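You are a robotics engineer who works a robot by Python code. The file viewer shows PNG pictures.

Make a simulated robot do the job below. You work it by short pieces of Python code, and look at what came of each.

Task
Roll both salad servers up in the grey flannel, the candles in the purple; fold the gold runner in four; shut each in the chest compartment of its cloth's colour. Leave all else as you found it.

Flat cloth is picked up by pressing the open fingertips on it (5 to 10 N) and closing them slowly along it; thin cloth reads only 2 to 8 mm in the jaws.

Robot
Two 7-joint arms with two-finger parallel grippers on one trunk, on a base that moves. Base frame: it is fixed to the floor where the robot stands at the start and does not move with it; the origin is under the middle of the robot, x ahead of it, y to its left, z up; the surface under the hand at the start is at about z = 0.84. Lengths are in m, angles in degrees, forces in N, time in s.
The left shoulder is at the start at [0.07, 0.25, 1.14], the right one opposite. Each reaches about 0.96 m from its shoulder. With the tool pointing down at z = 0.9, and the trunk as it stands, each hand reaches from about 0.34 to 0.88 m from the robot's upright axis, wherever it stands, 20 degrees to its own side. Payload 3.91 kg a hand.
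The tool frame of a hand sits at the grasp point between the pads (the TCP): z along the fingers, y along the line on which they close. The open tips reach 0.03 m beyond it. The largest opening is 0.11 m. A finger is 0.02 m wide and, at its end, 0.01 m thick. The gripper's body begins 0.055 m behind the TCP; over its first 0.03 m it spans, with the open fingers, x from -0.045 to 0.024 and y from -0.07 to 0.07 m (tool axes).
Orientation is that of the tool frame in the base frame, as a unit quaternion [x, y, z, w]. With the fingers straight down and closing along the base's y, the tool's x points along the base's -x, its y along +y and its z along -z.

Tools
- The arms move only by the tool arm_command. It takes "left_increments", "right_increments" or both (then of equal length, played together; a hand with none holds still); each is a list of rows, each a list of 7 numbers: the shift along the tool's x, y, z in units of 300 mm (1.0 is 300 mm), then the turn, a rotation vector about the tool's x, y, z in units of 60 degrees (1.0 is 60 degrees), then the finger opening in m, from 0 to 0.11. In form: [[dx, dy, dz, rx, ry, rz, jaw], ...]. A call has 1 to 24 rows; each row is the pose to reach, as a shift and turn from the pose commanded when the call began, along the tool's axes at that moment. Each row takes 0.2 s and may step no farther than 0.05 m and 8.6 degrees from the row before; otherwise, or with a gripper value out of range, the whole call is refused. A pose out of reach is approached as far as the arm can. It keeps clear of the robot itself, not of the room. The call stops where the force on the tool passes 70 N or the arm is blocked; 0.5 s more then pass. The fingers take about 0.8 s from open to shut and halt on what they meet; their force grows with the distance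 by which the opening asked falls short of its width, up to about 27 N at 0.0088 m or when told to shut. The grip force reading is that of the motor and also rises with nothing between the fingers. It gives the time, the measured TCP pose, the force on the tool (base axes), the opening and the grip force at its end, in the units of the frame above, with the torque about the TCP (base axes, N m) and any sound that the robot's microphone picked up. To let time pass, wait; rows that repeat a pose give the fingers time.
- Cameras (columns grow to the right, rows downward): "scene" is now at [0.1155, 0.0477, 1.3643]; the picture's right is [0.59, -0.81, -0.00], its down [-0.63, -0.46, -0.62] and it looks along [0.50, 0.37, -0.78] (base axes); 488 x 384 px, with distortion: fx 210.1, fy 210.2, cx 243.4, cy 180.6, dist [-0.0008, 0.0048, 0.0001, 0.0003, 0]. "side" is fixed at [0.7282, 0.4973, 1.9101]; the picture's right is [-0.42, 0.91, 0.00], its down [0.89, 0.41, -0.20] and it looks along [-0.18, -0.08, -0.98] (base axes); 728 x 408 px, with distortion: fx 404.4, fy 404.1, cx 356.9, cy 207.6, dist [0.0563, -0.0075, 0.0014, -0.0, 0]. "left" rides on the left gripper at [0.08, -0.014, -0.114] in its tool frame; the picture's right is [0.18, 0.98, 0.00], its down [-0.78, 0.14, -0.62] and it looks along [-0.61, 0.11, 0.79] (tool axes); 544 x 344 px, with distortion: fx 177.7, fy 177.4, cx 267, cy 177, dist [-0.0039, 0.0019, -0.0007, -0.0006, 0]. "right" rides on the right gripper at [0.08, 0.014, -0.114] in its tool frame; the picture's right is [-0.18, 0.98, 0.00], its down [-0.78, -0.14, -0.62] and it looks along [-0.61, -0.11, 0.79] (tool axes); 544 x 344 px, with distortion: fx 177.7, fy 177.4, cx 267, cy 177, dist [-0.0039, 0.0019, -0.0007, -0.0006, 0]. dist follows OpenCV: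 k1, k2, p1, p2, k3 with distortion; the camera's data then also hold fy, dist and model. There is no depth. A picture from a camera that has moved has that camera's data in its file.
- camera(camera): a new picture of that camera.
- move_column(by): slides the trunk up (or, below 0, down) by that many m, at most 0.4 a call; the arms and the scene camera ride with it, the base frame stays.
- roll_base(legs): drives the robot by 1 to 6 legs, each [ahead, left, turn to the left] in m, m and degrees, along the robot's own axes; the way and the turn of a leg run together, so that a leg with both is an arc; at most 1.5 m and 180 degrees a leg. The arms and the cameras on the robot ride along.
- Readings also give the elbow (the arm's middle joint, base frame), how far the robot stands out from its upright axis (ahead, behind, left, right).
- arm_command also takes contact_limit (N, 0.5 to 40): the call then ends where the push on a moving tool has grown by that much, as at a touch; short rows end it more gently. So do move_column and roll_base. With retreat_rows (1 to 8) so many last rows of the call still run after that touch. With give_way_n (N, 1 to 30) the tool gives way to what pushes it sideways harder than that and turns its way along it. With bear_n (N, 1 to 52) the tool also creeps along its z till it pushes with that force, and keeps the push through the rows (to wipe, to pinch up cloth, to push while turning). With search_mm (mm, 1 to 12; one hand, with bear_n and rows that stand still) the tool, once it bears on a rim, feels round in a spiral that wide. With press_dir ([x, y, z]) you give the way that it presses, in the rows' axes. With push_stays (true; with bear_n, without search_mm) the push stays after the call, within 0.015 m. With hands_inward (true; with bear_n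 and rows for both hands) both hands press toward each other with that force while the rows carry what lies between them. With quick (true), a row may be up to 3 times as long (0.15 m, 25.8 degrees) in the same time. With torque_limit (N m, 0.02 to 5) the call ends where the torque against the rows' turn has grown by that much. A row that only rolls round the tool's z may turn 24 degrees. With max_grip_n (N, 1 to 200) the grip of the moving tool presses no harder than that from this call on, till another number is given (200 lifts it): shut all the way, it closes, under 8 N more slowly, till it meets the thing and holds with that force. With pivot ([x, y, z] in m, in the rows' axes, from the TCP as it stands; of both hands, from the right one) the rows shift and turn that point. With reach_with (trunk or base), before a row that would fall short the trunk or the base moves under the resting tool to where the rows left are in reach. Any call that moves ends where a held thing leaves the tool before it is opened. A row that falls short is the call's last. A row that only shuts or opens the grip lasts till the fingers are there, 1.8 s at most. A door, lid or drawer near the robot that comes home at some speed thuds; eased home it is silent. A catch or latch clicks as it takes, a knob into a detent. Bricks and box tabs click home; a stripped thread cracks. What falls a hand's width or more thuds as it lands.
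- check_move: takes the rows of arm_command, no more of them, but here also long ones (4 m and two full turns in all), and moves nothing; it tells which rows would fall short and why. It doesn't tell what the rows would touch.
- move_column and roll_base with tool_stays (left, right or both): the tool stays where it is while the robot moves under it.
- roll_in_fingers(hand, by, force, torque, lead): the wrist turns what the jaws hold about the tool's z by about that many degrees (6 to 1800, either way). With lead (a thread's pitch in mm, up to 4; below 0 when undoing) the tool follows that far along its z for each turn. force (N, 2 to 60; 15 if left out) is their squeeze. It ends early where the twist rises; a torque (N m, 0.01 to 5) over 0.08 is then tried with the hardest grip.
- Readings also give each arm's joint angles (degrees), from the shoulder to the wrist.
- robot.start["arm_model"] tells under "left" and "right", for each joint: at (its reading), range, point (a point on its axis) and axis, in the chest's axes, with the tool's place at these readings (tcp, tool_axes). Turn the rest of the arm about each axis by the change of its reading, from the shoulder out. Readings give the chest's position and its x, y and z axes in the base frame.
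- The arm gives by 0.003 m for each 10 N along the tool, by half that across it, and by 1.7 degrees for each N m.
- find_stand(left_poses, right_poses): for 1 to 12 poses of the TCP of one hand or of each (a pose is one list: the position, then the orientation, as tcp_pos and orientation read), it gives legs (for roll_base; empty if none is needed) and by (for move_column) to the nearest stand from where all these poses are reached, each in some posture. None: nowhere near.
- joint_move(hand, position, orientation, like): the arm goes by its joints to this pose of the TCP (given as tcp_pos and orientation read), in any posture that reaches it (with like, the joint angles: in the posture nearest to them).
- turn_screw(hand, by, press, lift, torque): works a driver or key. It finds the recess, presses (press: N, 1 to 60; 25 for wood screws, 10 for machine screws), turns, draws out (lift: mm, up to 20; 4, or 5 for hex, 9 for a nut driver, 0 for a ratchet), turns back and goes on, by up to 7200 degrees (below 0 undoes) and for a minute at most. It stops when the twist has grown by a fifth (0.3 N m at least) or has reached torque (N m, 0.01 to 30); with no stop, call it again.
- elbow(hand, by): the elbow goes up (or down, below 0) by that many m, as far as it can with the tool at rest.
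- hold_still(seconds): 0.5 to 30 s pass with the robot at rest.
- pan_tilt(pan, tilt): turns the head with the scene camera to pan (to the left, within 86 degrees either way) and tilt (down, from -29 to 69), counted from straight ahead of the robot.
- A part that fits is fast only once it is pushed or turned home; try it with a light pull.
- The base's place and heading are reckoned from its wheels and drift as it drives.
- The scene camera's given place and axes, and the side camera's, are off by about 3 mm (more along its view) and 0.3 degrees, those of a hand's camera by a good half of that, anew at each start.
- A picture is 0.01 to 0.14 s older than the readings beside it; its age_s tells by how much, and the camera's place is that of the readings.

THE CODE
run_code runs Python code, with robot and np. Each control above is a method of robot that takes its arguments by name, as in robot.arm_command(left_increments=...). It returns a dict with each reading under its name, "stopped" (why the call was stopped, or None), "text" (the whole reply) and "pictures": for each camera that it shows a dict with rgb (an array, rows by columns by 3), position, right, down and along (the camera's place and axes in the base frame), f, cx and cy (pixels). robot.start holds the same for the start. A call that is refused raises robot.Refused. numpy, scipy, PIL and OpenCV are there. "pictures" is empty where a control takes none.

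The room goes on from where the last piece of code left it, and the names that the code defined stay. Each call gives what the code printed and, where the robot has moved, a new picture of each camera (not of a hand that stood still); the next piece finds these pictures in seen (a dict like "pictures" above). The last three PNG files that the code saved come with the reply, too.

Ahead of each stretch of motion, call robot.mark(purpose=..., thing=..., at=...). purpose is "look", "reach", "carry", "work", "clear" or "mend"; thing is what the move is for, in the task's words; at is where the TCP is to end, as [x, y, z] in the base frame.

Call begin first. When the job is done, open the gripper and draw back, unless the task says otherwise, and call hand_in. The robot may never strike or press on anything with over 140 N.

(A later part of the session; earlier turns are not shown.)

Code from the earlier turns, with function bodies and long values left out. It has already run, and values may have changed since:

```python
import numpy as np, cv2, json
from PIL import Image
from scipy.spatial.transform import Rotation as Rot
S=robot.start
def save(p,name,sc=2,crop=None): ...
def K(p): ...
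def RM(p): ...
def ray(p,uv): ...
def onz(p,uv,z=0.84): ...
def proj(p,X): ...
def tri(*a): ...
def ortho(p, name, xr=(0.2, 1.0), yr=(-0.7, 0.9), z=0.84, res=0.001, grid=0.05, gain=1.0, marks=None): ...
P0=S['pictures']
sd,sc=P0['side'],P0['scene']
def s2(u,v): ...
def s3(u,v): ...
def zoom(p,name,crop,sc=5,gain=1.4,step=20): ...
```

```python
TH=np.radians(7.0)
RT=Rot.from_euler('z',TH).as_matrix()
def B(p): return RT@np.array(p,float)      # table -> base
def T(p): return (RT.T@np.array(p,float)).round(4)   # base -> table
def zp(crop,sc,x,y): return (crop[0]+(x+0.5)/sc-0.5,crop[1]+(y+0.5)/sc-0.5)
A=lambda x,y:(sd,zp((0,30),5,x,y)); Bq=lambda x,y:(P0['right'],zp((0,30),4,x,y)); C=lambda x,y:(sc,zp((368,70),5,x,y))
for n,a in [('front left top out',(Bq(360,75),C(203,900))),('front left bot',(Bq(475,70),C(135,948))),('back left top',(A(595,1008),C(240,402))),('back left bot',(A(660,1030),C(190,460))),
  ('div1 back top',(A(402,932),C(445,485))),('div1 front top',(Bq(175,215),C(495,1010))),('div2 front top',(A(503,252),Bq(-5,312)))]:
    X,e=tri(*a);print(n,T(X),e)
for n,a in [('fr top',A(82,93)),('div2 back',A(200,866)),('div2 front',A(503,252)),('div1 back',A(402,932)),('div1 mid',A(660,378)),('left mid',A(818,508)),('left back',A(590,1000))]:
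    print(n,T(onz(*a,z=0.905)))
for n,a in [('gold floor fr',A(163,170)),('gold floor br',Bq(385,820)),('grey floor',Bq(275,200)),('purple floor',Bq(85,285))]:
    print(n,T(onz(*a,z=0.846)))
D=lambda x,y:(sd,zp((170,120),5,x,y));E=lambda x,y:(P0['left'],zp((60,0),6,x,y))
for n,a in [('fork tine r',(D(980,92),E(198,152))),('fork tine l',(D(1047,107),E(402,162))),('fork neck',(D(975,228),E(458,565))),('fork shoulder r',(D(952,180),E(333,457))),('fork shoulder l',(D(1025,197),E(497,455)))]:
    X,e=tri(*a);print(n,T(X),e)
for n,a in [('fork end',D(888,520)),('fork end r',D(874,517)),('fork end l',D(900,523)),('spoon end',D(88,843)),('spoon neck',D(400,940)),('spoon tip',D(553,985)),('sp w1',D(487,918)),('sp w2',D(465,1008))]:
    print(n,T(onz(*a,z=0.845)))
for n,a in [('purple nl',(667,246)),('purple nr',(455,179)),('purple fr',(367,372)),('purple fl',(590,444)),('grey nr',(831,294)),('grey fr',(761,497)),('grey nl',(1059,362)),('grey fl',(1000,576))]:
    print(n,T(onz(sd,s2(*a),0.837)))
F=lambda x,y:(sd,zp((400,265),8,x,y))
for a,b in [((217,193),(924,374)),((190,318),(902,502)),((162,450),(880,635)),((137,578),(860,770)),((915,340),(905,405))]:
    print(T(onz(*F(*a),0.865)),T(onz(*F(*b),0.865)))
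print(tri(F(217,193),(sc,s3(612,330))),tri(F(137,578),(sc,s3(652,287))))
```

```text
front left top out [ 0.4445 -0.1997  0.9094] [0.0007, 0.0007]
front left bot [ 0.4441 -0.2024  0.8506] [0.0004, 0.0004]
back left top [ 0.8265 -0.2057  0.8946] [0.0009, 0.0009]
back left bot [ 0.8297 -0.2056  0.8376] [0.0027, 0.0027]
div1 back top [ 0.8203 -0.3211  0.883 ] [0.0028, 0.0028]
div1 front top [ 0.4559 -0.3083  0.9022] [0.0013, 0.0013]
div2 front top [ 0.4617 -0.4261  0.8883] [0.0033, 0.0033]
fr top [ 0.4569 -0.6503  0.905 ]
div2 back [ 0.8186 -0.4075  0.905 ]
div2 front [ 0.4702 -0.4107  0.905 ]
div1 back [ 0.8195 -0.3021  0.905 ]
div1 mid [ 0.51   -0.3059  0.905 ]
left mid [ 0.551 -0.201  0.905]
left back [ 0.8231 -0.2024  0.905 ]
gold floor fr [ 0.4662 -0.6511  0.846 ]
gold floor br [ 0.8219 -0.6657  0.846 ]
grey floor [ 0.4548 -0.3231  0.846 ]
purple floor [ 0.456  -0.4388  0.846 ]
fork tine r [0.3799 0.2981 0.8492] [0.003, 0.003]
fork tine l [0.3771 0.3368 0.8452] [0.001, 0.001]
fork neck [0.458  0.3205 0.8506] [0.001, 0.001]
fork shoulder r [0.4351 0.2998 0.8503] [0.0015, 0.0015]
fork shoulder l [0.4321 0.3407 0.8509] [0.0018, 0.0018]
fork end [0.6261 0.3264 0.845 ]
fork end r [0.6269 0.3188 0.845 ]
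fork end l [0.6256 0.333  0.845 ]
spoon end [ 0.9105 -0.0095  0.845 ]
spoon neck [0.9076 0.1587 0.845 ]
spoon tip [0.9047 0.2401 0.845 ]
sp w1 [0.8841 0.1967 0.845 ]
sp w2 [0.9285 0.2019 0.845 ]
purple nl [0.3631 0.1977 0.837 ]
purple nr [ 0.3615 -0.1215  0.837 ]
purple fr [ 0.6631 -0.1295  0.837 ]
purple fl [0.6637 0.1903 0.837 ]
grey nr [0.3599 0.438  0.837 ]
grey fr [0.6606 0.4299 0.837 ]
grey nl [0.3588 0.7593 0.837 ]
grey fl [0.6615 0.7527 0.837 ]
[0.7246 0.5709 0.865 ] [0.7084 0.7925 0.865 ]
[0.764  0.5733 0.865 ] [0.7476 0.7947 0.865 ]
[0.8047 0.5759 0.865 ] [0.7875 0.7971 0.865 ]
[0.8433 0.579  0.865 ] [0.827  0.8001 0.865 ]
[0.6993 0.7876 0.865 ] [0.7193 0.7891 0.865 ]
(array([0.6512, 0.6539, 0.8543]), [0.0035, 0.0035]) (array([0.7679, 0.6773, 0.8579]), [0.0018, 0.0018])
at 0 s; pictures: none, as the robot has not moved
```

```python
from scipy.interpolate import PchipInterpolator
ST={'r':S}
def upd(r):
    ST['r']={**ST['r'],**r}; return r
def Rt(a,lu=0,lv=0):
    # tool down, camera side at azimuth a (table frame); lu: wrist leans toward +u (deg); lv: wrist leans toward +v
    a=np.radians(a);x=np.array([np.cos(a),np.sin(a),0]);z=np.array([0,0,-1.]);M=np.stack([x,np.cross(z,x),z],1)
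    return Rot.from_rotvec([0,np.radians(lu),0]).as_matrix()@Rot.from_rotvec([-np.radians(lv),0,0]).as_matrix()@M
def pose(h):
    r=ST['r'];return RT.T@np.array(r[h+'_tcp_pos']),RT.T@Rot.from_quat(r[h+'_orientation']).as_matrix()
JAW={'left':0.11,'right':0.11}
def tip(p,R): return np.array(p,float)-0.03*R[:,2]     # TCP for a given fingertip-centre point
def torows(h,L,base=None):
    p0,R0=base if base is not None else pose(h);rows=[]
    for p,R,j in L:
        rows.append([*map(float,R0.T@(np.array(p)-p0)/0.3),*map(float,np.degrees(Rot.from_matrix(R0.T@R).as_rotvec())/60),float(np.clip(j,0,0.11))])
    return rows
def path(W,step=0.045,ang=7.8,nmin=1,ease=True):
    # W: dict hand -> list of (p,R,jaw), all of the same length; smooth path from the present pose
    n=len(next(iter(W.values())));Q={};seg=np.zeros(n)
    for h,L in W.items():
        p0,R0=pose(h);ps=[p0]+[np.array(w[0],float) for w in L];Rs=[R0]+[w[1] for w in L];js=[JAW[h]]+[w[2] for w in L]
        rv=[np.zeros(3)]
        for R in Rs[1:]:
            v=Rot.from_matrix(R@R0.T).as_rotvec();a=np.linalg.norm(v)
            if a>1e-6:
                v2=v*(a-2*np.pi)/a
                if np.linalg.norm(v2-rv[-1])<np.linalg.norm(v-rv[-1]): v=v2
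            rv.append(v)
        Q[h]=(np.c_[np.array(ps),np.array(rv),js],R0)
        for i in range(n):
            seg[i]=max(seg[i],np.linalg.norm(ps[i+1]-ps[i])/step,np.degrees(Rot.from_matrix(Rs[i].T@Rs[i+1]).magnitude())/ang,abs(js[i+1]-js[i])/0.03,0.3)
    s=np.r_[0,np.cumsum(seg)];I={h:PchipInterpolator(s,Q[h][0]) for h in W}
    ss=np.linspace(0,s[-1],600);c=np.zeros(599)
    for h in W:
        q=I[h](ss);c=np.maximum(c,np.maximum(np.linalg.norm(np.diff(q[:,:3],axis=0),axis=1)/step,np.degrees(np.linalg.norm(np.diff(q[:,3:6],axis=0),axis=1))/ang))
    c=np.maximum(c,0.5*np.diff(ss));cc=np.r_[0,np.cumsum(c)]
    N=max(nmin,int(np.ceil(cc[-1]+(1.3 if ease and cc[-1]>1.5 else 0))))
    w=np.ones(N)
    if ease and N>=3:
        w[0]=0.5;w[-1]=0.4
        if N>=6: w[-2]=0.8
    t=np.interp(np.cumsum(w)/w.sum()*cc[-1],cc,ss);out={}
    for h in W:
        q=I[h](t);out[h]=[(x[:3],Rot.from_rotvec(x[3:6]).as_matrix()@Q[h][1],x[6]) for x in q]
    return out
def show(r,hs=('left','right')):
    for h in hs:
        p,R=pose(h);q=ST['r']
        print(h,'p',p.round(4),'z',R[:,2].round(2),'az',round(np.degrees(np.arctan2(R[1,0],R[0,0])),1),'w',q[h+'_gripper_width'],'g',q[h+'_grasp_force'],'F',T(q[h+'_force']).round(1),'J',q[h+'_joint angles'])
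    print('t',r.get('clock'),'stopped',r.get('stopped'))
    t=r['text']
    for l in t.split('\n'):
        if not l.startswith(('left_','right_','clock','trunk','robot x','stands','chest','head')): print('  |',l)
def play(P,quiet=False,**kw):
    N=len(next(iter(P.values())));k=int(np.ceil(N/24));m=int(np.ceil(N/k))
    for i in range(0,N,m):
        a={h+'_increments':torows(h,P[h][i:i+m]) for h in P}
        r=upd(robot.arm_command(**a,**kw))
        for h in P: JAW[h]=P[h][i:i+m][-1][2]
        if r['stopped']: break
    if not quiet: show(r,tuple(P))
    return r
def go(left=None,right=None,step=0.045,ang=7.8,nmin=1,ease=True,**kw):
    W={h:L for h,L in (('left',left),('right',right)) if L}
    return play(path(W,step,ang,nmin,ease),**kw)
def chk(left=None,right=None):
    a={h+'_increments':torows(h,L) for h,L in (('left',left),('right',right)) if L}
    r=robot.check_move(**a);print(r['text'] if isinstance(r,dict) else r);return r
def mark(pu,th,p): robot.mark(purpose=pu,thing=th,at=[float(x) for x in B(p)])
def otab(p,name,ur=(0.3,1.0),vr=(-0.2,0.9),z=0.837,res=0.001,grid=0.05,gain=1.2,marks=None):
    q=dict(p);q['position']=RT.T@np.array(p['position'])
    for k in('right','down','along'): q[k]=RT.T@np.array(p[k])
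    return ortho(q,name,ur,vr,z,res,grid,gain,marks)
def cam(n):
    r=robot.camera(camera=n);return r['pictures'][n]
ZT=0.836
chk(right=[((0.495,0.322,0.95),Rt(182),0.045),((0.495,0.322,0.868),Rt(182),0.045)])
def p7(p,R): return [*map(float,B(p)),*map(float,Rot.from_matrix(RT@R).as_quat())]
r=robot.find_stand(right_poses=[p7((0.908,0.12,0.868),Rt(270)),p7((0.55,0.595,0.88),Rt(270)),p7((0.385,0.515,0.868),Rt(270)),p7((0.636,-0.26,0.89),Rt(180))],left_poses=[p7((0.385,0.675,0.868),Rt(90)),p7((0.68,0.675,0.868),Rt(90))])
print(r)
```

```text
right hand would fall short: row 1, 2 (row 1: joint 2 at its end (1 is at the shoulder); short by 0.097 m and 2.0 degrees; no clear posture reaches the last pose from here; it does with the base 0.0 m ahead and 0.1 to the left; it does with the tool turned by [30.0, 5.0, 0.0] degrees about the base axes; with reach_with the robot looks for a place from which the rows are in reach)
{'stopped': None, 'text': 'legs: [[0.15, 0.225, 0.0], [0.0, 0.0, 30.0]]\nby: 0.0', 'legs': [[0.15, 0.225, 0.0], [0.0, 0.0, 30.0]], 'by': 0.0, 'pictures': {}}
at 0 s; pictures: scene, side
```

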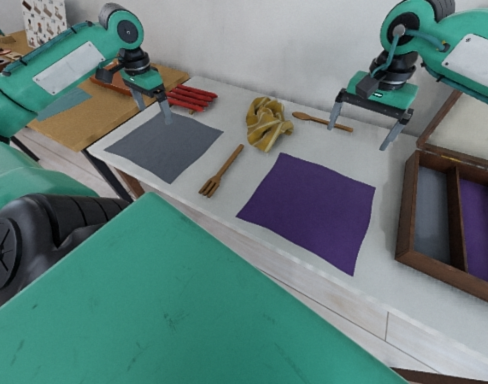

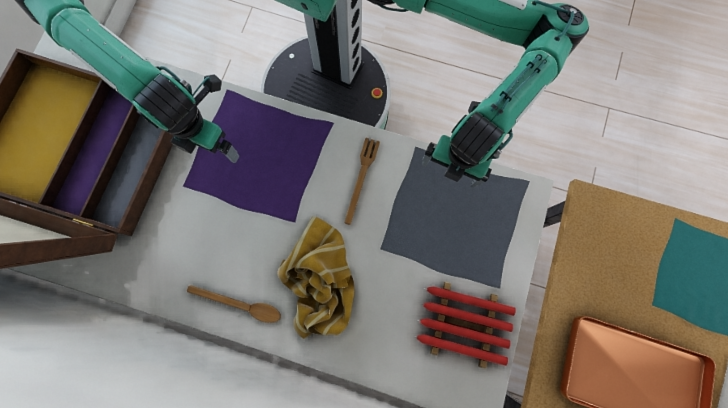

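```python
from scipy.optimize import least_squares
AM=S['arm_model']
def fk(h,q,full=False):
    m=AM[h];R=np.eye(3);t=np.zeros(3);pts=[]
    for i in range(7):
        a=np.array(m['axis'][i]);a=a/np.linalg.norm(a);p=np.array(m['point'][i]);pts.append(R@p+t)
        Ri=Rot.from_rotvec(a*np.radians(q[i]-m['at'][i])).as_matrix()
        t=t+R@(p-Ri@p);R=R@Ri
    P=R@np.array(m['tcp'])+t;Rr=R@np.array(m['tool_axes']).T
    return (P,Rr,np.array(pts)) if full else (P,Rr)
print(fk('left',S['left_joint angles']),fk('right',S['right_joint angles']))
def chest_now():
    r=ST['r'];return RT.T@np.array(r['chest position']),RT.T@np.array(r['chest axes']).T
def virt(p,R,stand):
    # pose as it would be relative to the robot if it stood at stand=(u,v,heading_table,dz), expressed at the present stand
    x,y,hd=ST['r']['robot x, y, heading'];c=T([x,y,0]);hd=hd-7
    Rr=Rot.from_euler('z',hd-stand[2],degrees=True).as_matrix()
    return Rr@(np.array(p)-[stand[0],stand[1],stand[3]])+c,Rr@R
def vchk(h,poses,stand):
    out=[]
    for p,R in poses:
        pp,RR=virt(p,R,stand)
        r=robot.check_move(**{h+'_increments':torows(h,[(pp,RR,0.05)])});out.append(r['text'])
        print(h,np.round(p,3),r['text'][:260])
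for st in [(0.04,0.40,15,0),(0.04,0.45,20,0.0)]:
    print(st)
    vchk('right',[((0.495,0.322,0.868),Rt(182)),((0.908,0.12,0.868),Rt(270)),((0.55,0.595,0.88),Rt(270)),((0.65,0.515,0.868),Rt(270)),((0.385,0.515,0.868),Rt(270)),((0.636,-0.26,0.89),Rt(180))],st)
    vchk('left',[((0.385,0.675,0.868),Rt(90)),((0.68,0.675,0.868),Rt(90))],st)
```

```text
(array([ 0.38349658,  0.57165573, -0.10063874]), array([[-0.99990254, -0.00451538,  0.01157683],
       [-0.00441573,  0.99999988,  0.0027202 ],
       [-0.01157696,  0.00262102, -0.99990255]])) (array([ 0.56954258,  0.06055555, -0.05818042]), array([[-1.00000051, -0.0018091 ,  0.00508401],
       [-0.00180055,  0.99999918,  0.00558871],
       [-0.00507848,  0.00549418, -0.99999128]]))
(0.04, 0.4, 15, 0)
right [0.495 0.322 0.868] every row is in reach
right [0.908 0.12  0.868] right hand would fall short: row 1 (row 1: joint 7 at its end (1 is at the shoulder); short by 0.307 m and 36.0 degrees; another posture of the arm reaches the last pose; with reach_with the robot looks for a place from which the rows are in reach)
right [0.55  0.595 0.88 ] every row is in reach
right [0.65  0.515 0.868] right hand would fall short: row 1 (row 1: joint 7 at its end (1 is at the shoulder); short by 0.047 m and 14.0 degrees; another posture of the arm reaches the last pose; with reach_with the robot looks for a place from which the rows are in reach)
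right [0.385 0.515 0.868] every row is in reach
right [ 0.636 -0.26   0.89 ] right hand would fall short: row 1 (row 1: joint 7 at its end (1 is at the shoulder); short by 0.085 m and 1.0 degrees; another posture of the arm reaches the last pose; with reach_with the robot looks for a place from which the rows are in reach)
left [0.385 0.675 0.868] every row is in reach
left [0.68  0.675 0.868] left hand would fall short: row 1 (row 1: joint 1, 2 at its end (1 is at the shoulder); short by 0.144 m and 25.0 degrees; another posture of the arm reaches the last pose; with reach_with the robot looks for a place from which the rows are in reach)
(0.04, 0.45, 20, 0.0)
right [0.495 0.322 0.868] every row is in reach
right [0.908 0.12  0.868] right hand would fall short: row 1 (row 1: joint 7 at its end (1 is at the shoulder); short by 0.345 m and 34.0 degrees; another posture of the arm reaches the last pose; with reach_with the robot looks for a place from which the rows are in reach)
right [0.55  0.595 0.88 ] every row is in reach
right [0.65  0.515 0.868] right hand would fall short: row 1 (row 1: joint 7 at its end (1 is at the shoulder); short by 0.05 m and 12.0 degrees; another posture of the arm reaches the last pose; with reach_with the robot looks for a place from which the rows are in reach)
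right [0.385 0.515 0.868] every row is in reach
right [ 0.636 -0.26   0.89 ] right hand would fall short: row 1 (row 1: joint 7 at its end (1 is at the shoulder); short by 0.154 m and 3.0 degrees; another posture of the arm reaches the last pose; with reach_with the robot looks for a place from which the rows are in reach)
left [0.385 0.675 0.868] left hand would fall short: row 1 (row 1: joint 1, 2 at its end (1 is at the shoulder); short by 0.049 m and 10.0 degrees; another posture of the arm reaches the last pose; with reach_with the robot looks for a place from which the rows are in reach)
left [0.68  0.675 0.868] left hand would fall short: row 1 (row 1: joint 1, 2 at its end (1 is at the shoulder); short by 0.218 m and 36.0 degrees; another posture of the arm reaches the last pose; with reach_with the robot looks for a place from which the rows are in reach)
at 0 s; pictures: scene, side
```

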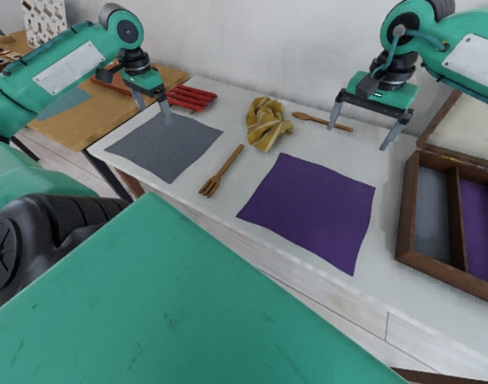

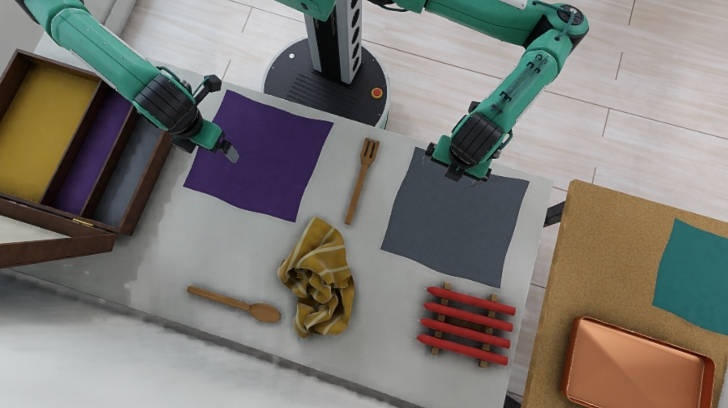

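```python
def _rod(a,t):
    Kk=np.array([[0,-a[2],a[1]],[a[2],0,-a[0]],[-a[1],a[0],0]]);return np.eye(3)+np.sin(t)*Kk+(1-np.cos(t))*Kk@Kk
_AX={h:[np.array(a)/np.linalg.norm(a) for a in AM[h]['axis']] for h in AM};_PT={h:np.array(AM[h]['point']) for h in AM}
def fk(h,q,full=False):
    m=AM[h];R=np.eye(3);t=np.zeros(3);pts=[];axs=[]
    for i in range(7):
        a=_AX[h][i];p=_PT[h][i];pts.append(R@p+t);axs.append(R@a)
        Ri=_rod(a,np.radians(q[i]-m['at'][i]));t=t+R@(p-Ri@p);R=R@Ri
    P=R@np.array(m['tcp'])+t;Rr=R@np.array(m['tool_axes']).T
    return (P,Rr,np.array(pts),np.array(axs)) if full else (P,Rr)
def ik(h,p,R,stand,q0,it=150,ns=True):
    Rr=Rot.from_euler('z',-stand[2],degrees=True).as_matrix()
    pc=Rr@(np.array(p)-[stand[0],stand[1],1.1394+stand[3]]);Rc=Rr@R
    rg=np.array(AM[h]['range']);q=np.array(q0,float);mid=rg.mean(1);hw=(rg[:,1]-rg[:,0])/2
    for k in range(it):
        P,Rk,pts,axs=fk(h,q,True);e=np.r_[pc-P,0.3*Rot.from_matrix(Rc@Rk.T).as_rotvec()]
        J=np.r_[np.cross(axs,P-pts).T,0.3*axs.T];Ji=J.T@np.linalg.inv(J@J.T+1e-4*np.eye(6))
        dq=Ji@e
        if ns and k<it-20: dq+=(np.eye(7)-Ji@J)@(-0.15*((q-mid)/hw)**7)
        dq*=min(1,0.2/(np.abs(dq).max()+1e-9));q=np.clip(q+np.degrees(dq),rg[:,0],rg[:,1])
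    P,Rk,pts,axs=fk(h,q,True)
    el=Rr.T@pts[3]+[stand[0],stand[1],1.1394+stand[3]]
    return q.round(0),round(float(np.linalg.norm(pc-P)),3),round(float(np.minimum(q-rg[:,0],rg[:,1]-q).min())),el.round(2)
qR=S['right_joint angles'];qL=[70,40,-60,80,-100,90,-90]
for st in [(0.04,0.45,15,0.0),(0.05,0.48,15,0.06)]:
    print(st)
    for p,R in [((0.495,0.322,0.868),Rt(182)),((0.908,0.12,0.868),Rt(90)),((0.55,0.595,0.88),Rt(90)),((0.65,0.5,0.868),Rt(90)),((0.385,0.5,0.868),Rt(90)),((0.385,0.5,0.97),Rt(90)),((0.636,-0.26,0.89),Rt(0)),((0.636,-0.26,0.89),Rt(180))]:
        print(' R',p,ik('right',p,R,st,qR))
    for p,R in [((0.385,0.69,0.868),Rt(90)),((0.68,0.69,0.868),Rt(90)),((0.5,0.69,0.98),Rt(90))]:
        print(' L',p,ik('left',p,R,st,[60,50,-20,90,92,-100,-60]))
```

```text
(0.04, 0.45, 15, 0.0)
 R (0.495, 0.322, 0.868) (array([  83.,   60.,  -97.,  132., -102.,   83.,  -93.]), 0.0, 12, array([ 0.47, -0.04,  1.11]))
 R (0.908, 0.12, 0.868) (array([ 84.,  39., -92.,  33., -88.,  83., -81.]), 0.0, 31, array([0.54, 0.08, 1.1 ]))
 R (0.55, 0.595, 0.88) (array([  90.,   17., -101.,   98.,  -91.,   79.,    6.]), 0.0, 36, array([0.57, 0.23, 1.14]))
 R (0.65, 0.5, 0.868) (array([ 88.,  29., -99.,  93., -92.,  80., -11.]), 0.0, 35, array([0.56, 0.15, 1.12]))
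 R (0.385, 0.5, 0.868) (array([  89.,   23., -104.,  130., -100.,   79.,   33.]), 0.0, 14, array([0.57, 0.19, 1.13]))
 R (0.385, 0.5, 0.97) (array([ 105.,   24., -100.,  132.,  -82.,   78.,   31.]), 0.0, 12, array([0.56, 0.18, 1.23]))
 R (0.636, -0.26, 0.89) (array([ 72.,  91., -82.,  64., -85.,  81., -13.]), 0.0, 34, array([ 0.28, -0.16,  1.14]))
 R (0.636, -0.26, 0.89) (array([  78.,   91.,  -88.,   64.,  -85.,   81., -172.]), 0.0, 0, array([ 0.28, -0.16,  1.14]))
 L (0.385, 0.69, 0.868) (array([ 84.,  44., -99., 131.,  78., -83., -16.]), 0.0, 13, array([0.26, 1.04, 1.11]))
 L (0.68, 0.69, 0.868) (array([ 85.,  18., -94.,  72.,  87., -83., -51.]), 0.0, 32, array([0.38, 0.91, 1.1 ]))
 L (0.5, 0.69, 0.98) (array([101.,  36., -99., 113.,  98., -84., -29.]), 0.0, 31, array([0.3 , 1.  , 1.21]))
(0.05, 0.48, 15, 0.06)
 R (0.495, 0.322, 0.868) (array([  70.,   64.,  -94.,  132., -112.,   80.,  -97.]), 0.0, 12, array([ 0.45, -0.04,  1.13]))
 R (0.908, 0.12, 0.868) (array([ 78.,  39., -89.,  30., -89.,  79., -84.]), 0.0, 28, array([0.55, 0.1 , 1.13]))
 R (0.55, 0.595, 0.88) (array([  83.,   20., -101.,  101.,  -99.,   78.,    7.]), 0.0, 37, array([0.58, 0.23, 1.15]))
 R (0.65, 0.5, 0.868) (array([ 80.,  33., -98.,  95., -99.,  78., -11.]), 0.0, 37, array([0.56, 0.15, 1.14]))
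 R (0.385, 0.5, 0.868) (array([  78.,   28., -106.,  132., -112.,   81.,   33.]), 0.0, 12, array([0.57, 0.18, 1.12]))
 R (0.385, 0.5, 0.97) (array([  95.,   27., -103.,  137.,  -94.,   79.,   34.]), 0.0, 7, array([0.57, 0.19, 1.23]))
 R (0.636, -0.26, 0.89) (array([ 64.,  89., -85.,  57., -79.,  72., -19.]), 0.0, 43, array([ 0.31, -0.13,  1.19]))
 R (0.636, -0.26, 0.89) (array([  67.,   89.,  -88.,   57.,  -79.,   72., -172.]), 0.0, 0, array([ 0.31, -0.13,  1.19]))
 L (0.385, 0.69, 0.868) (array([  74.,   39., -100.,  129.,   68.,  -83.,  -12.]), 0.0, 15, array([0.29, 1.04, 1.11]))
 L (0.68, 0.69, 0.868) (array([ 77.,  16., -92.,  72.,  80., -81., -48.]), 0.0, 34, array([0.4 , 0.92, 1.12]))
 L (0.5, 0.69, 0.98) (array([ 94.,  32., -99., 114.,  90., -82., -24.]), 0.0, 30, array([0.33, 1.02, 1.22]))
at 0 s; pictures: none, as the robot has not moved
```

```python
st0=(0.0026,0.002,-7.1,0)
for z in (0.96,0.868):
    print(ik('left',(0.495,0.322,z),Rt(2),st0,[84,70,-99,125,90,-83,-100]))
qh=ik('left',(0.495,0.322,0.96),Rt(2),st0,[84,70,-99,125,90,-83,-100])[0]
q0=np.array(S['left_joint angles'])
for t in np.linspace(0,1,9):
    P,R,pts,_=fk('left',q0+(qh-q0)*t,True);print((P+[0,0,1.139]).round(3),R[:,2].round(2),(pts[3]+[0,0,1.139]).round(2))
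chk(left=[((0.495,0.5,1.0),Rt(90),0.045),((0.495,0.322,0.96),Rt(2),0.045),((0.495,0.322,0.868),Rt(2),0.045)])
```

```text
(array([  93.,   77.,  -92.,  123.,   91.,  -90., -125.]), 0.0, 21, array([0.26, 0.61, 1.15]))
(array([  77.,   76.,  -89.,  121.,   81.,  -82., -124.]), 0.0, 23, array([0.26, 0.6 , 1.11]))
[0.383 0.572 1.038] [ 0.01  0.   -1.  ] [0.04 0.65 1.11]
[0.395 0.548 1.014] [ 0.02 -0.05 -1.  ] [0.05 0.65 1.09]
[0.409 0.518 0.994] [ 0.02 -0.09 -1.  ] [0.07 0.64 1.08]
[0.423 0.485 0.979] [ 0.02 -0.11 -0.99] [0.09 0.64 1.07]
[0.436 0.452 0.969] [ 0.02 -0.13 -0.99] [0.11 0.64 1.07]
[0.445 0.422 0.964] [ 0.01 -0.12 -0.99] [0.13 0.64 1.08]
[0.45  0.398 0.961] [ 0.01 -0.09 -1.  ] [0.15 0.64 1.1 ]
[0.452 0.384 0.96 ] [ 0.01 -0.05 -1.  ] [0.17 0.63 1.12]
[0.449 0.38  0.959] [ 0.01 -0.   -1.  ] [0.18 0.63 1.15]
every row is in reach
at 0 s; pictures: scene, side
```

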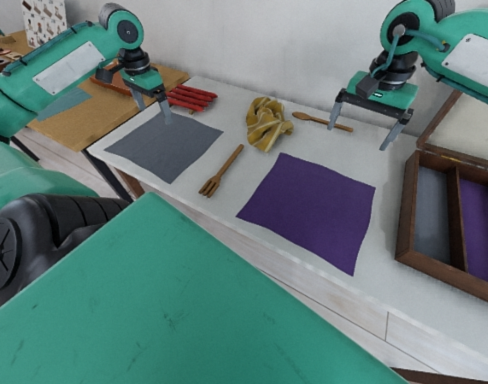

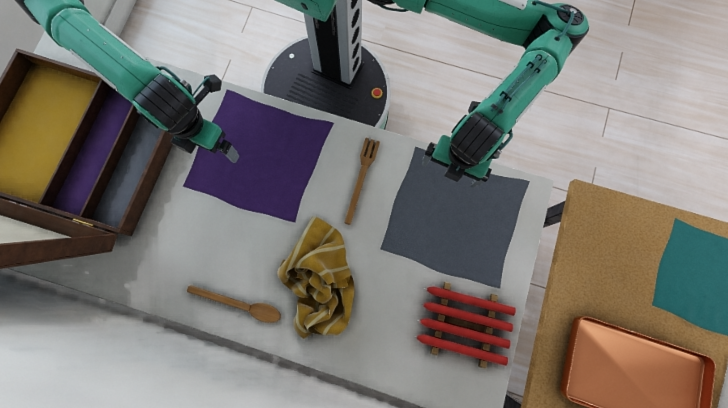

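```python
def jm(h,p,R,like=None):
    q=p7(p,R);a=dict(hand=h,position=q[:3],orientation=q[3:])
    if like is not None: a['like']=[float(x) for x in like]
    r=upd(robot.joint_move(**a));show(r,(h,));return r
mark('reach','salad fork',(0.495,0.322,0.868))
r=jm('left',(0.495,0.322,0.945),Rt(2),[88,76,-91,123,88,-88,-125])
pl=cam('left')
otab(pl,'a.png',(0.3,0.7),(0.15,0.5),z=0.848,res=0.0005,grid=0.02)
```

```text
left p [0.4944 0.3223 0.9447] z [-0. -0. -1.] az 2.2 w 0.1098 g 0.0 F [0.2 0.4 0. ] J [83.9, 76.8, -83.6, 123.7, 89.0, -91.0, -124.0]
t 6.5 stopped None
at 7 s; pictures: scene, left, side, a.png
```

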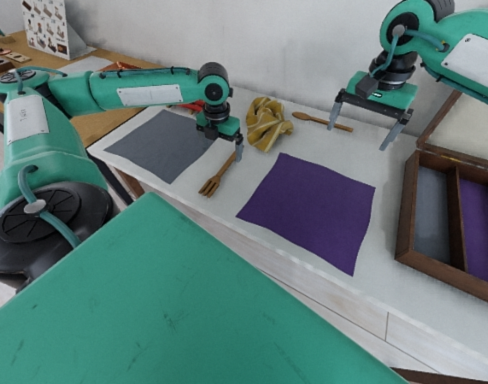

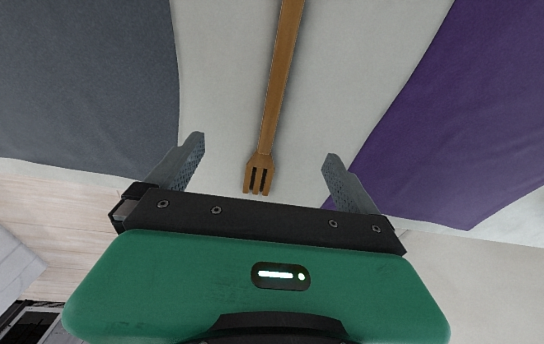

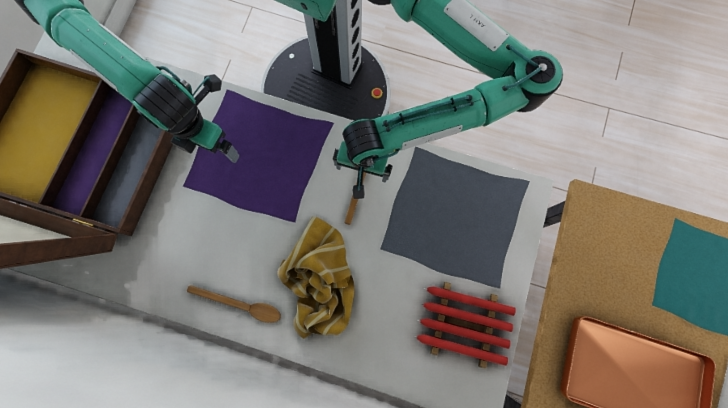

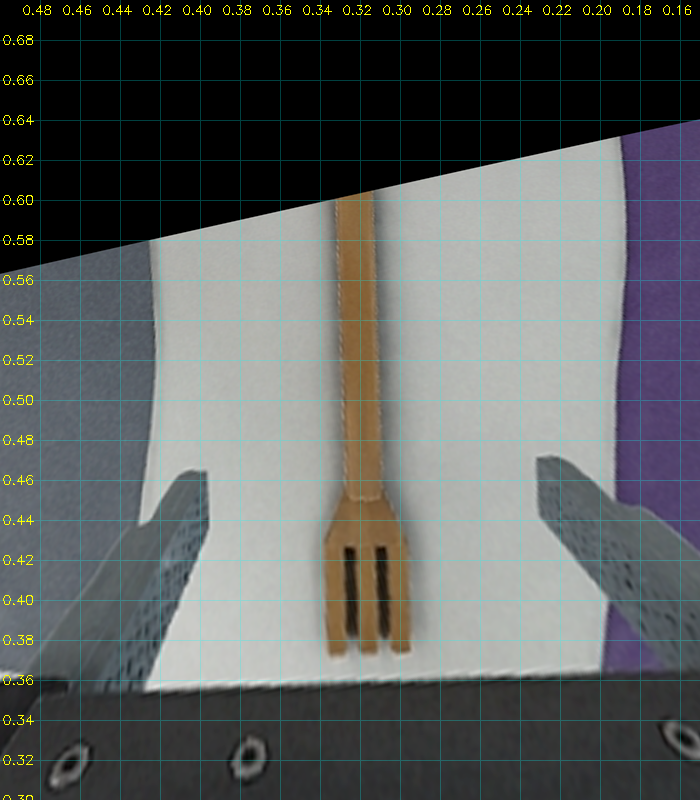

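```python
def lin(h,p1,R,j,n,j0=None):
    p0,R0=pose(h);j0=JAW[h] if j0 is None else j0
    rv=Rot.from_matrix(R@R0.T).as_rotvec()
    return [(p0+(np.array(p1)-p0)*(i/n),Rot.from_rotvec(rv*i/n).as_matrix()@R0,j0+(j-j0)*i/n) for i in range(1,n+1)]
r=go(left=[((0.497,0.3197,0.877),Rt(2),0.04)],step=0.02)
r=play({'left':lin('left',(0.497,0.3197,0.860),Rt(2),0.04,12)},contact_limit=3)
```

```text
left p [0.4974 0.3194 0.8771] z [ 0.    0.01 -1.  ] az 1.9 w 0.0403 g 0.1 F [0.1 0.1 0. ] J [79.9, 75.4, -90.3, 122.5, 81.8, -83.0, -123.4]
t 7.8 stopped None
  | left joints allow a turn about the tool's z of: [40.0, -290.0]
left p [0.4976 0.319  0.8721] z [ 0.01  0.   -1.  ] az 1.8 w 0.0403 g 0.3 F [-0.1 -0.3  0.7] J [79.3, 75.4, -90.4, 122.3, 81.3, -82.2, -123.6]
t 9.5 stopped stopped in row 6 (left hand): the force on the tool changed by as much as was asked; the commanded pose now lies on the row's line, as far along as the tool got
  | left joints allow a turn about the tool's z of: [40.0, -290.0]
  | stopped in row 6 (left hand): the force on the tool changed by as much as was asked; the commanded pose now lies on the row's line, as far along as the tool got
at 10 s; pictures: scene, left, side
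```

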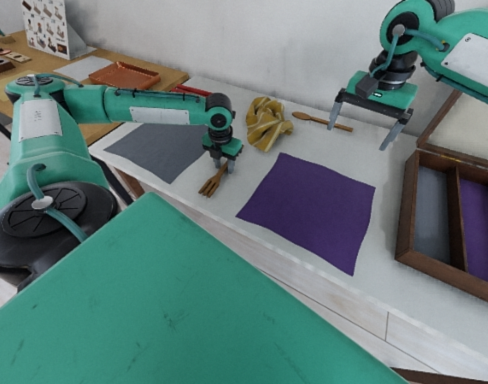

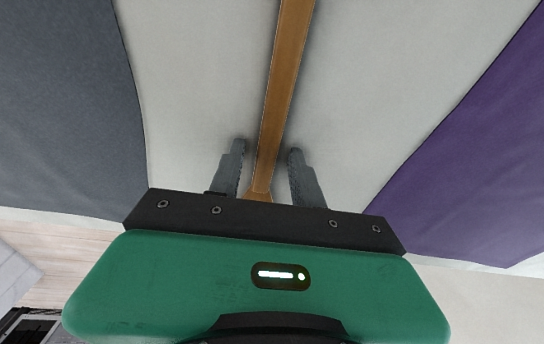

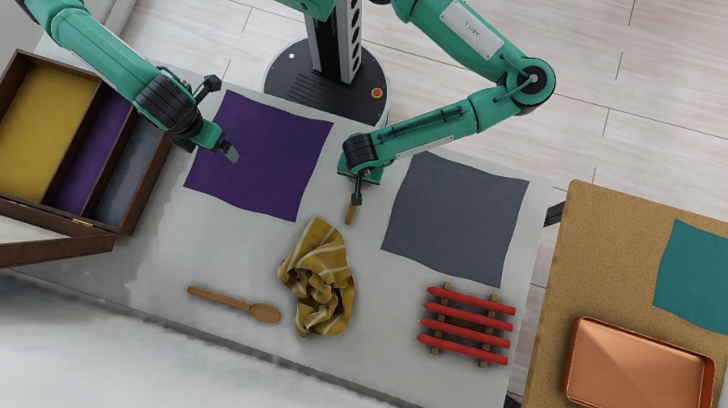

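```python
zoom(seen['left'],'a.png',(200,90,340,220),7,1.2,10)
def grip(h,j,p=None,R=None,n=1,**kw):
    p0,R0=pose(h);p=p0 if p is None else np.array(p,float);R=R0 if R is None else R
    return play({h:[(p,R,j)]*n},**kw)
r=grip('left',0.0,(0.4974,0.3192,0.8732),Rt(2),n=4,max_grip_n=15)
mark('carry','salad fork',(0.553,0.595,0.875))
r=go(left=[((0.4974,0.3192,0.95),Rt(2),0.0)],step=0.03)
```

```text
left p [0.4973 0.3201 0.8729] z [-0. -0. -1.] az 1.8 w 0.0175 g 12.8 F [ 0.1  0.2 -0.3] J [79.3, 75.5, -90.2, 122.1, 82.0, -82.3, -124.0]
t 11.0 stopped None
  | left joints allow a turn about the tool's z of: [40.0, -290.0]
left p [0.4973 0.3193 0.9502] z [-0.01  0.   -1.  ] az 2.3 w 0.0171 g 12.7 F [ 0.2 -0.  -0.3] J [85.2, 76.0, -84.0, 123.3, 89.9, -91.9, -123.5]
t 12.2 stopped None
  | left joints allow a turn about the tool's z of: [40.0, -290.0]
at 12 s; pictures: scene, left, side, a.png
```

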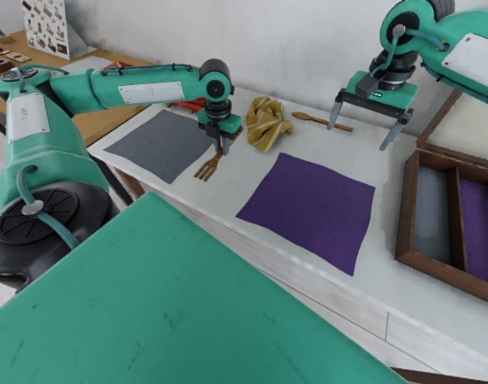

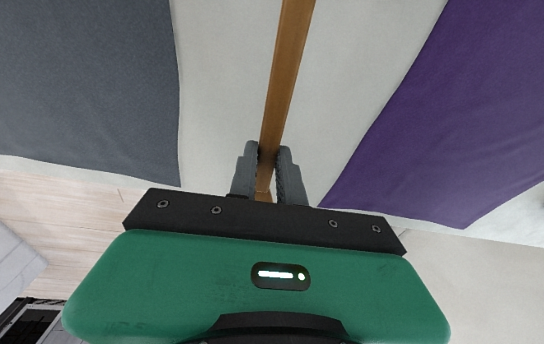

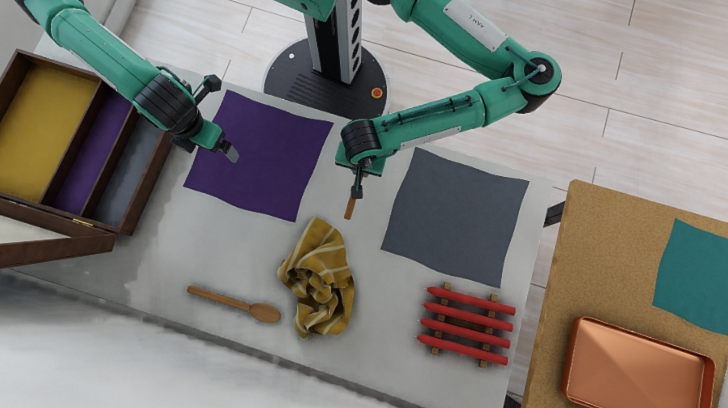

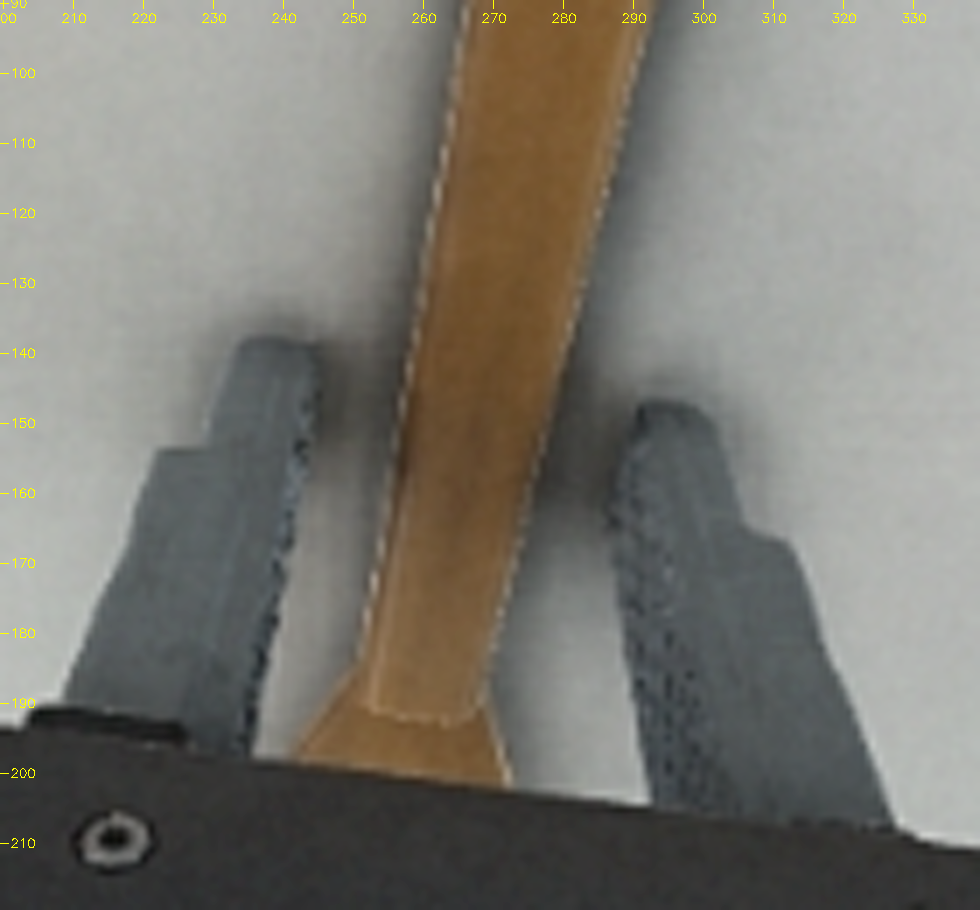

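```python
def stand_now():
    x,y,hd=ST['r']['robot x, y, heading'];c=T([x,y,0]);return (c[0],c[1],hd-7,ST['r']['chest position'][2]-1.1394)
def drive(u,v,hd,**kw):
    s=stand_now();ph=np.radians(hd-s[2]);D=Rot.from_euler('z',-np.radians(s[2])-ph/2).apply([u-s[0],v-s[1],0])
    if abs(ph)>1e-4: D*=(ph/2)/np.sin(ph/2)
    r=upd(robot.roll_base(legs=[[float(D[0]),float(D[1]),float(np.degrees(ph))]],**kw));show(r);print('stand',np.round(stand_now(),3));return r
r=drive(0.04,0.46,15)
mark('look','grey flannel',pose('left')[0])
r=upd(robot.pan_tilt(pan=-10,tilt=52))
mark('carry','salad fork',(0.553,0.595,0.875))
otab(cam('scene'),'a.png',(0.3,1.0),(-0.2,0.9),z=0.839)
otab(cam('side'),'b.png',(0.3,1.0),(-0.2,0.9),z=0.839)
```

```text
left p [0.3773 0.933  0.9503] z [-0. -0. -1.] az 24.5 w 0.0171 g 12.6 F [ 0.   0.2 -0.5] J [85.2, 76.0, -83.9, 123.4, 89.6, -91.8, -123.3]
right p [0.5748 0.6641 1.0762] z [-0. -0. -1.] az -164.6 w 0.1098 g 0.0 F [-0.5  0.2  0.2] J [100.9, 8.0, -85.2, 82.6, -80.0, 97.5, -104.6]
t 15.3 stopped None
stand [ 0.039  0.45  15.3   -0.   ]
at 17 s; pictures: scene, right, left, side, a.png, b.png
```

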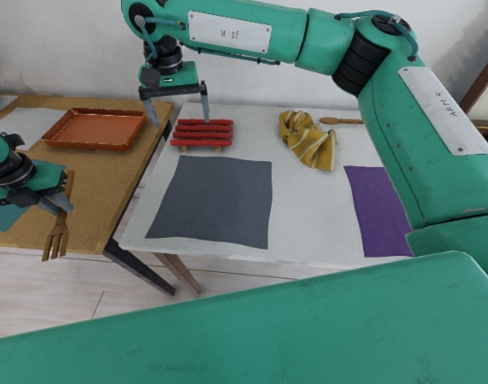

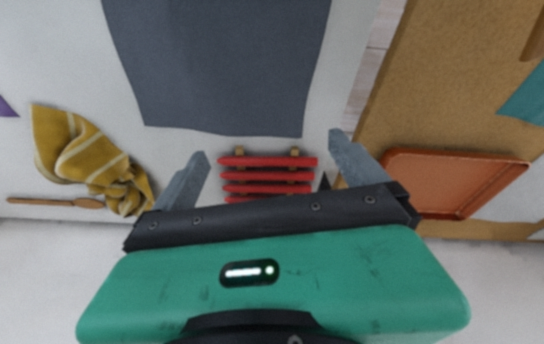

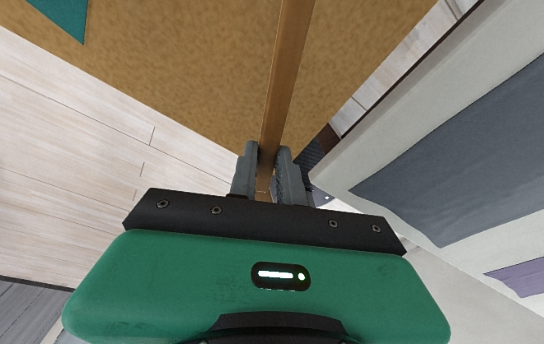

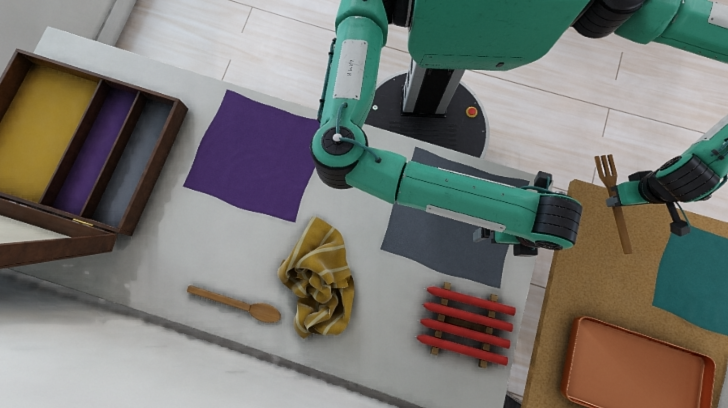

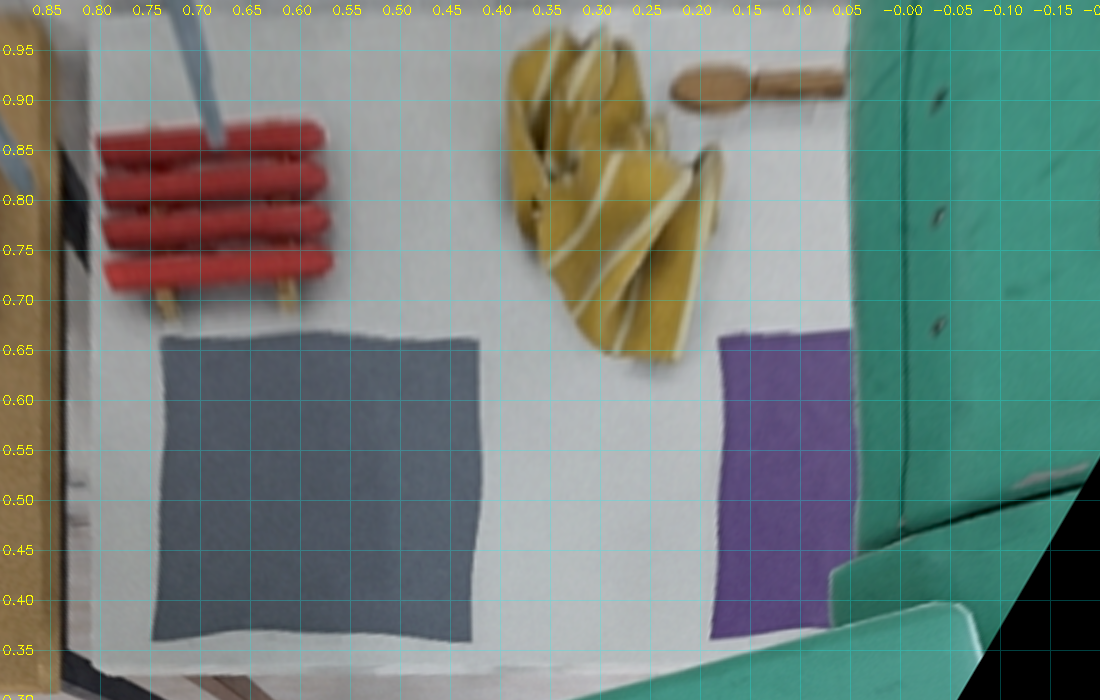

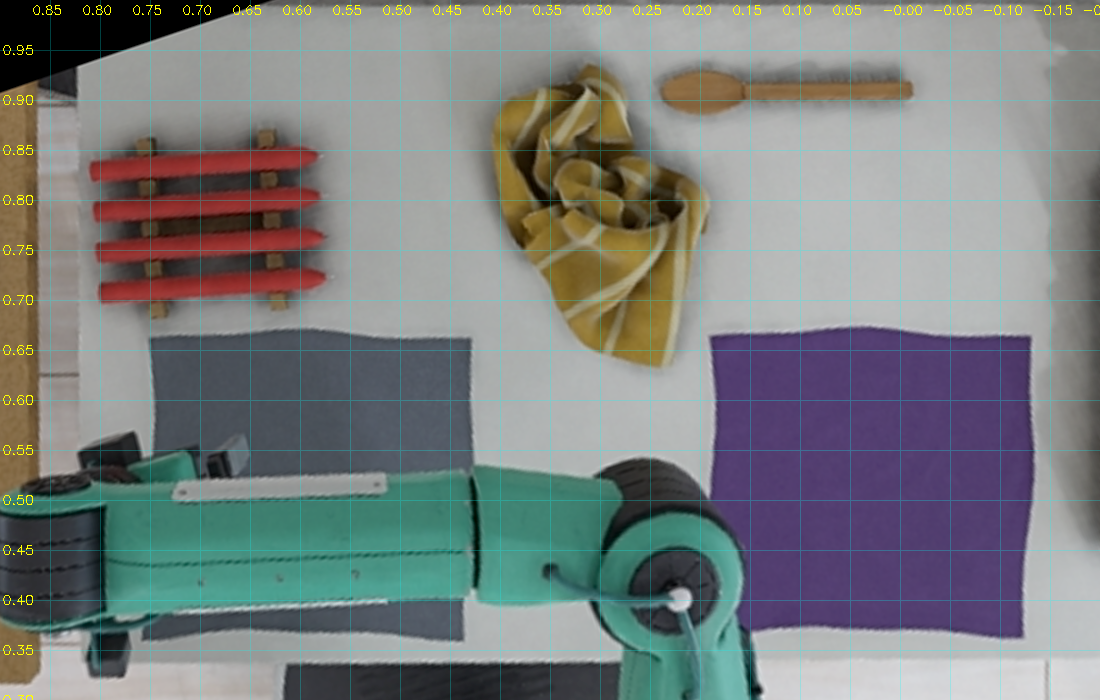

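```python
Lw=[((0.48,0.74,0.945),Rt(60),0.0),((0.545,0.583,0.89),Rt(90),0.0)]
Rw=[((0.72,0.36,1.04),Rt(140),0.07),((0.895,0.11,0.935),Rt(90,-5),0.04)]
c=chk(left=Lw,right=Rw)
if 'every row' in c['text']:
    r=go(left=Lw,right=Rw)
    otab(r['pictures']['right'],'a.png',(0.75,1.05),(-0.1,0.3),z=0.85,res=0.0005,grid=0.02)
    otab(r['pictures']['left'],'b.png',(0.33,0.75),(0.35,0.8),z=0.842,res=0.0005,grid=0.02)
```

```text
every row is in reach
left p [0.5452 0.584  0.8903] z [ 0. -0. -1.] az 89.6 w 0.0171 g 13.3 F [ 0.1 -0.3 -0.4] J [81.4, 19.2, -88.2, 101.5, 81.4, -90.5, -23.3]
right p [0.8952 0.1097 0.9371] z [ 0.09 -0.   -1.  ] az 90.3 w 0.041 g 0.2 F [-0.5  0.3  0.1] J [90.0, 48.9, -91.5, 50.8, -90.8, 83.7, -73.1]
t 21.3 stopped None
  | left joints allow a turn about the tool's z of: [140.0, -200.0]
  | right joints allow a turn about the tool's z of: [240.0, -90.0]
Traceback (most recent call last):
  File "code14", line 7, in <module>
    otab(r['pictures']['right'],'a.png',(0.75,1.05),(-0.1,0.3),z=0.85,res=0.0005,grid=0.02)
         ~~~~~~~~~~~~~^^^^^^^^^
KeyError: 'right'
at 21 s; pictures: scene, right, left, side
```

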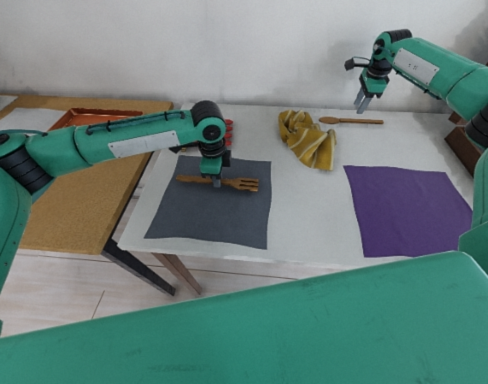

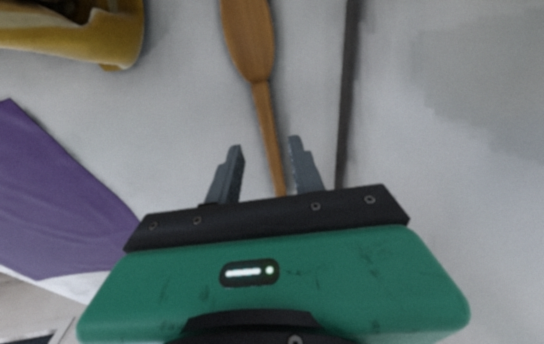

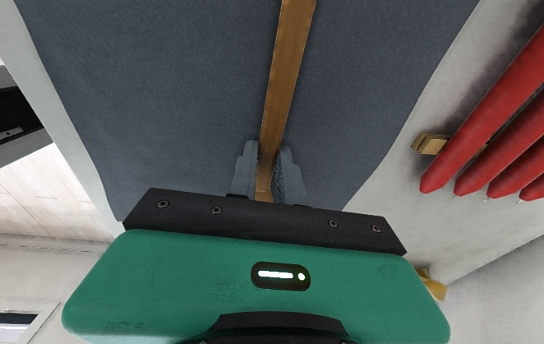

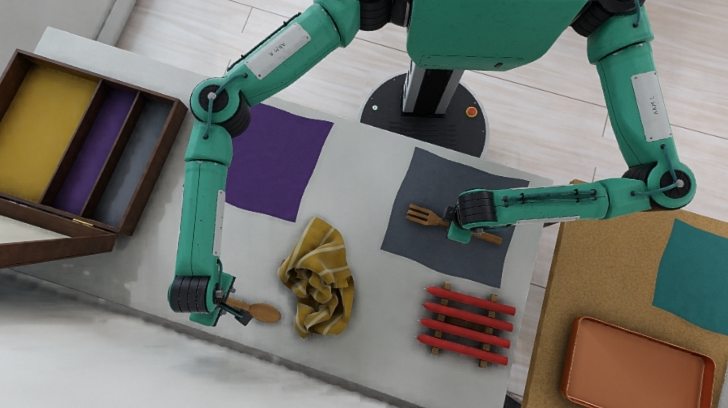

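```python
otab(seen['right'],'a.png',(0.75,1.05),(-0.1,0.3),z=0.85,res=0.0005,grid=0.02)
otab(seen['left'],'b.png',(0.33,0.78),(0.35,0.8),z=0.842,res=0.0005,grid=0.02)
```

```text
at 21 s; pictures: a.png, b.png
```

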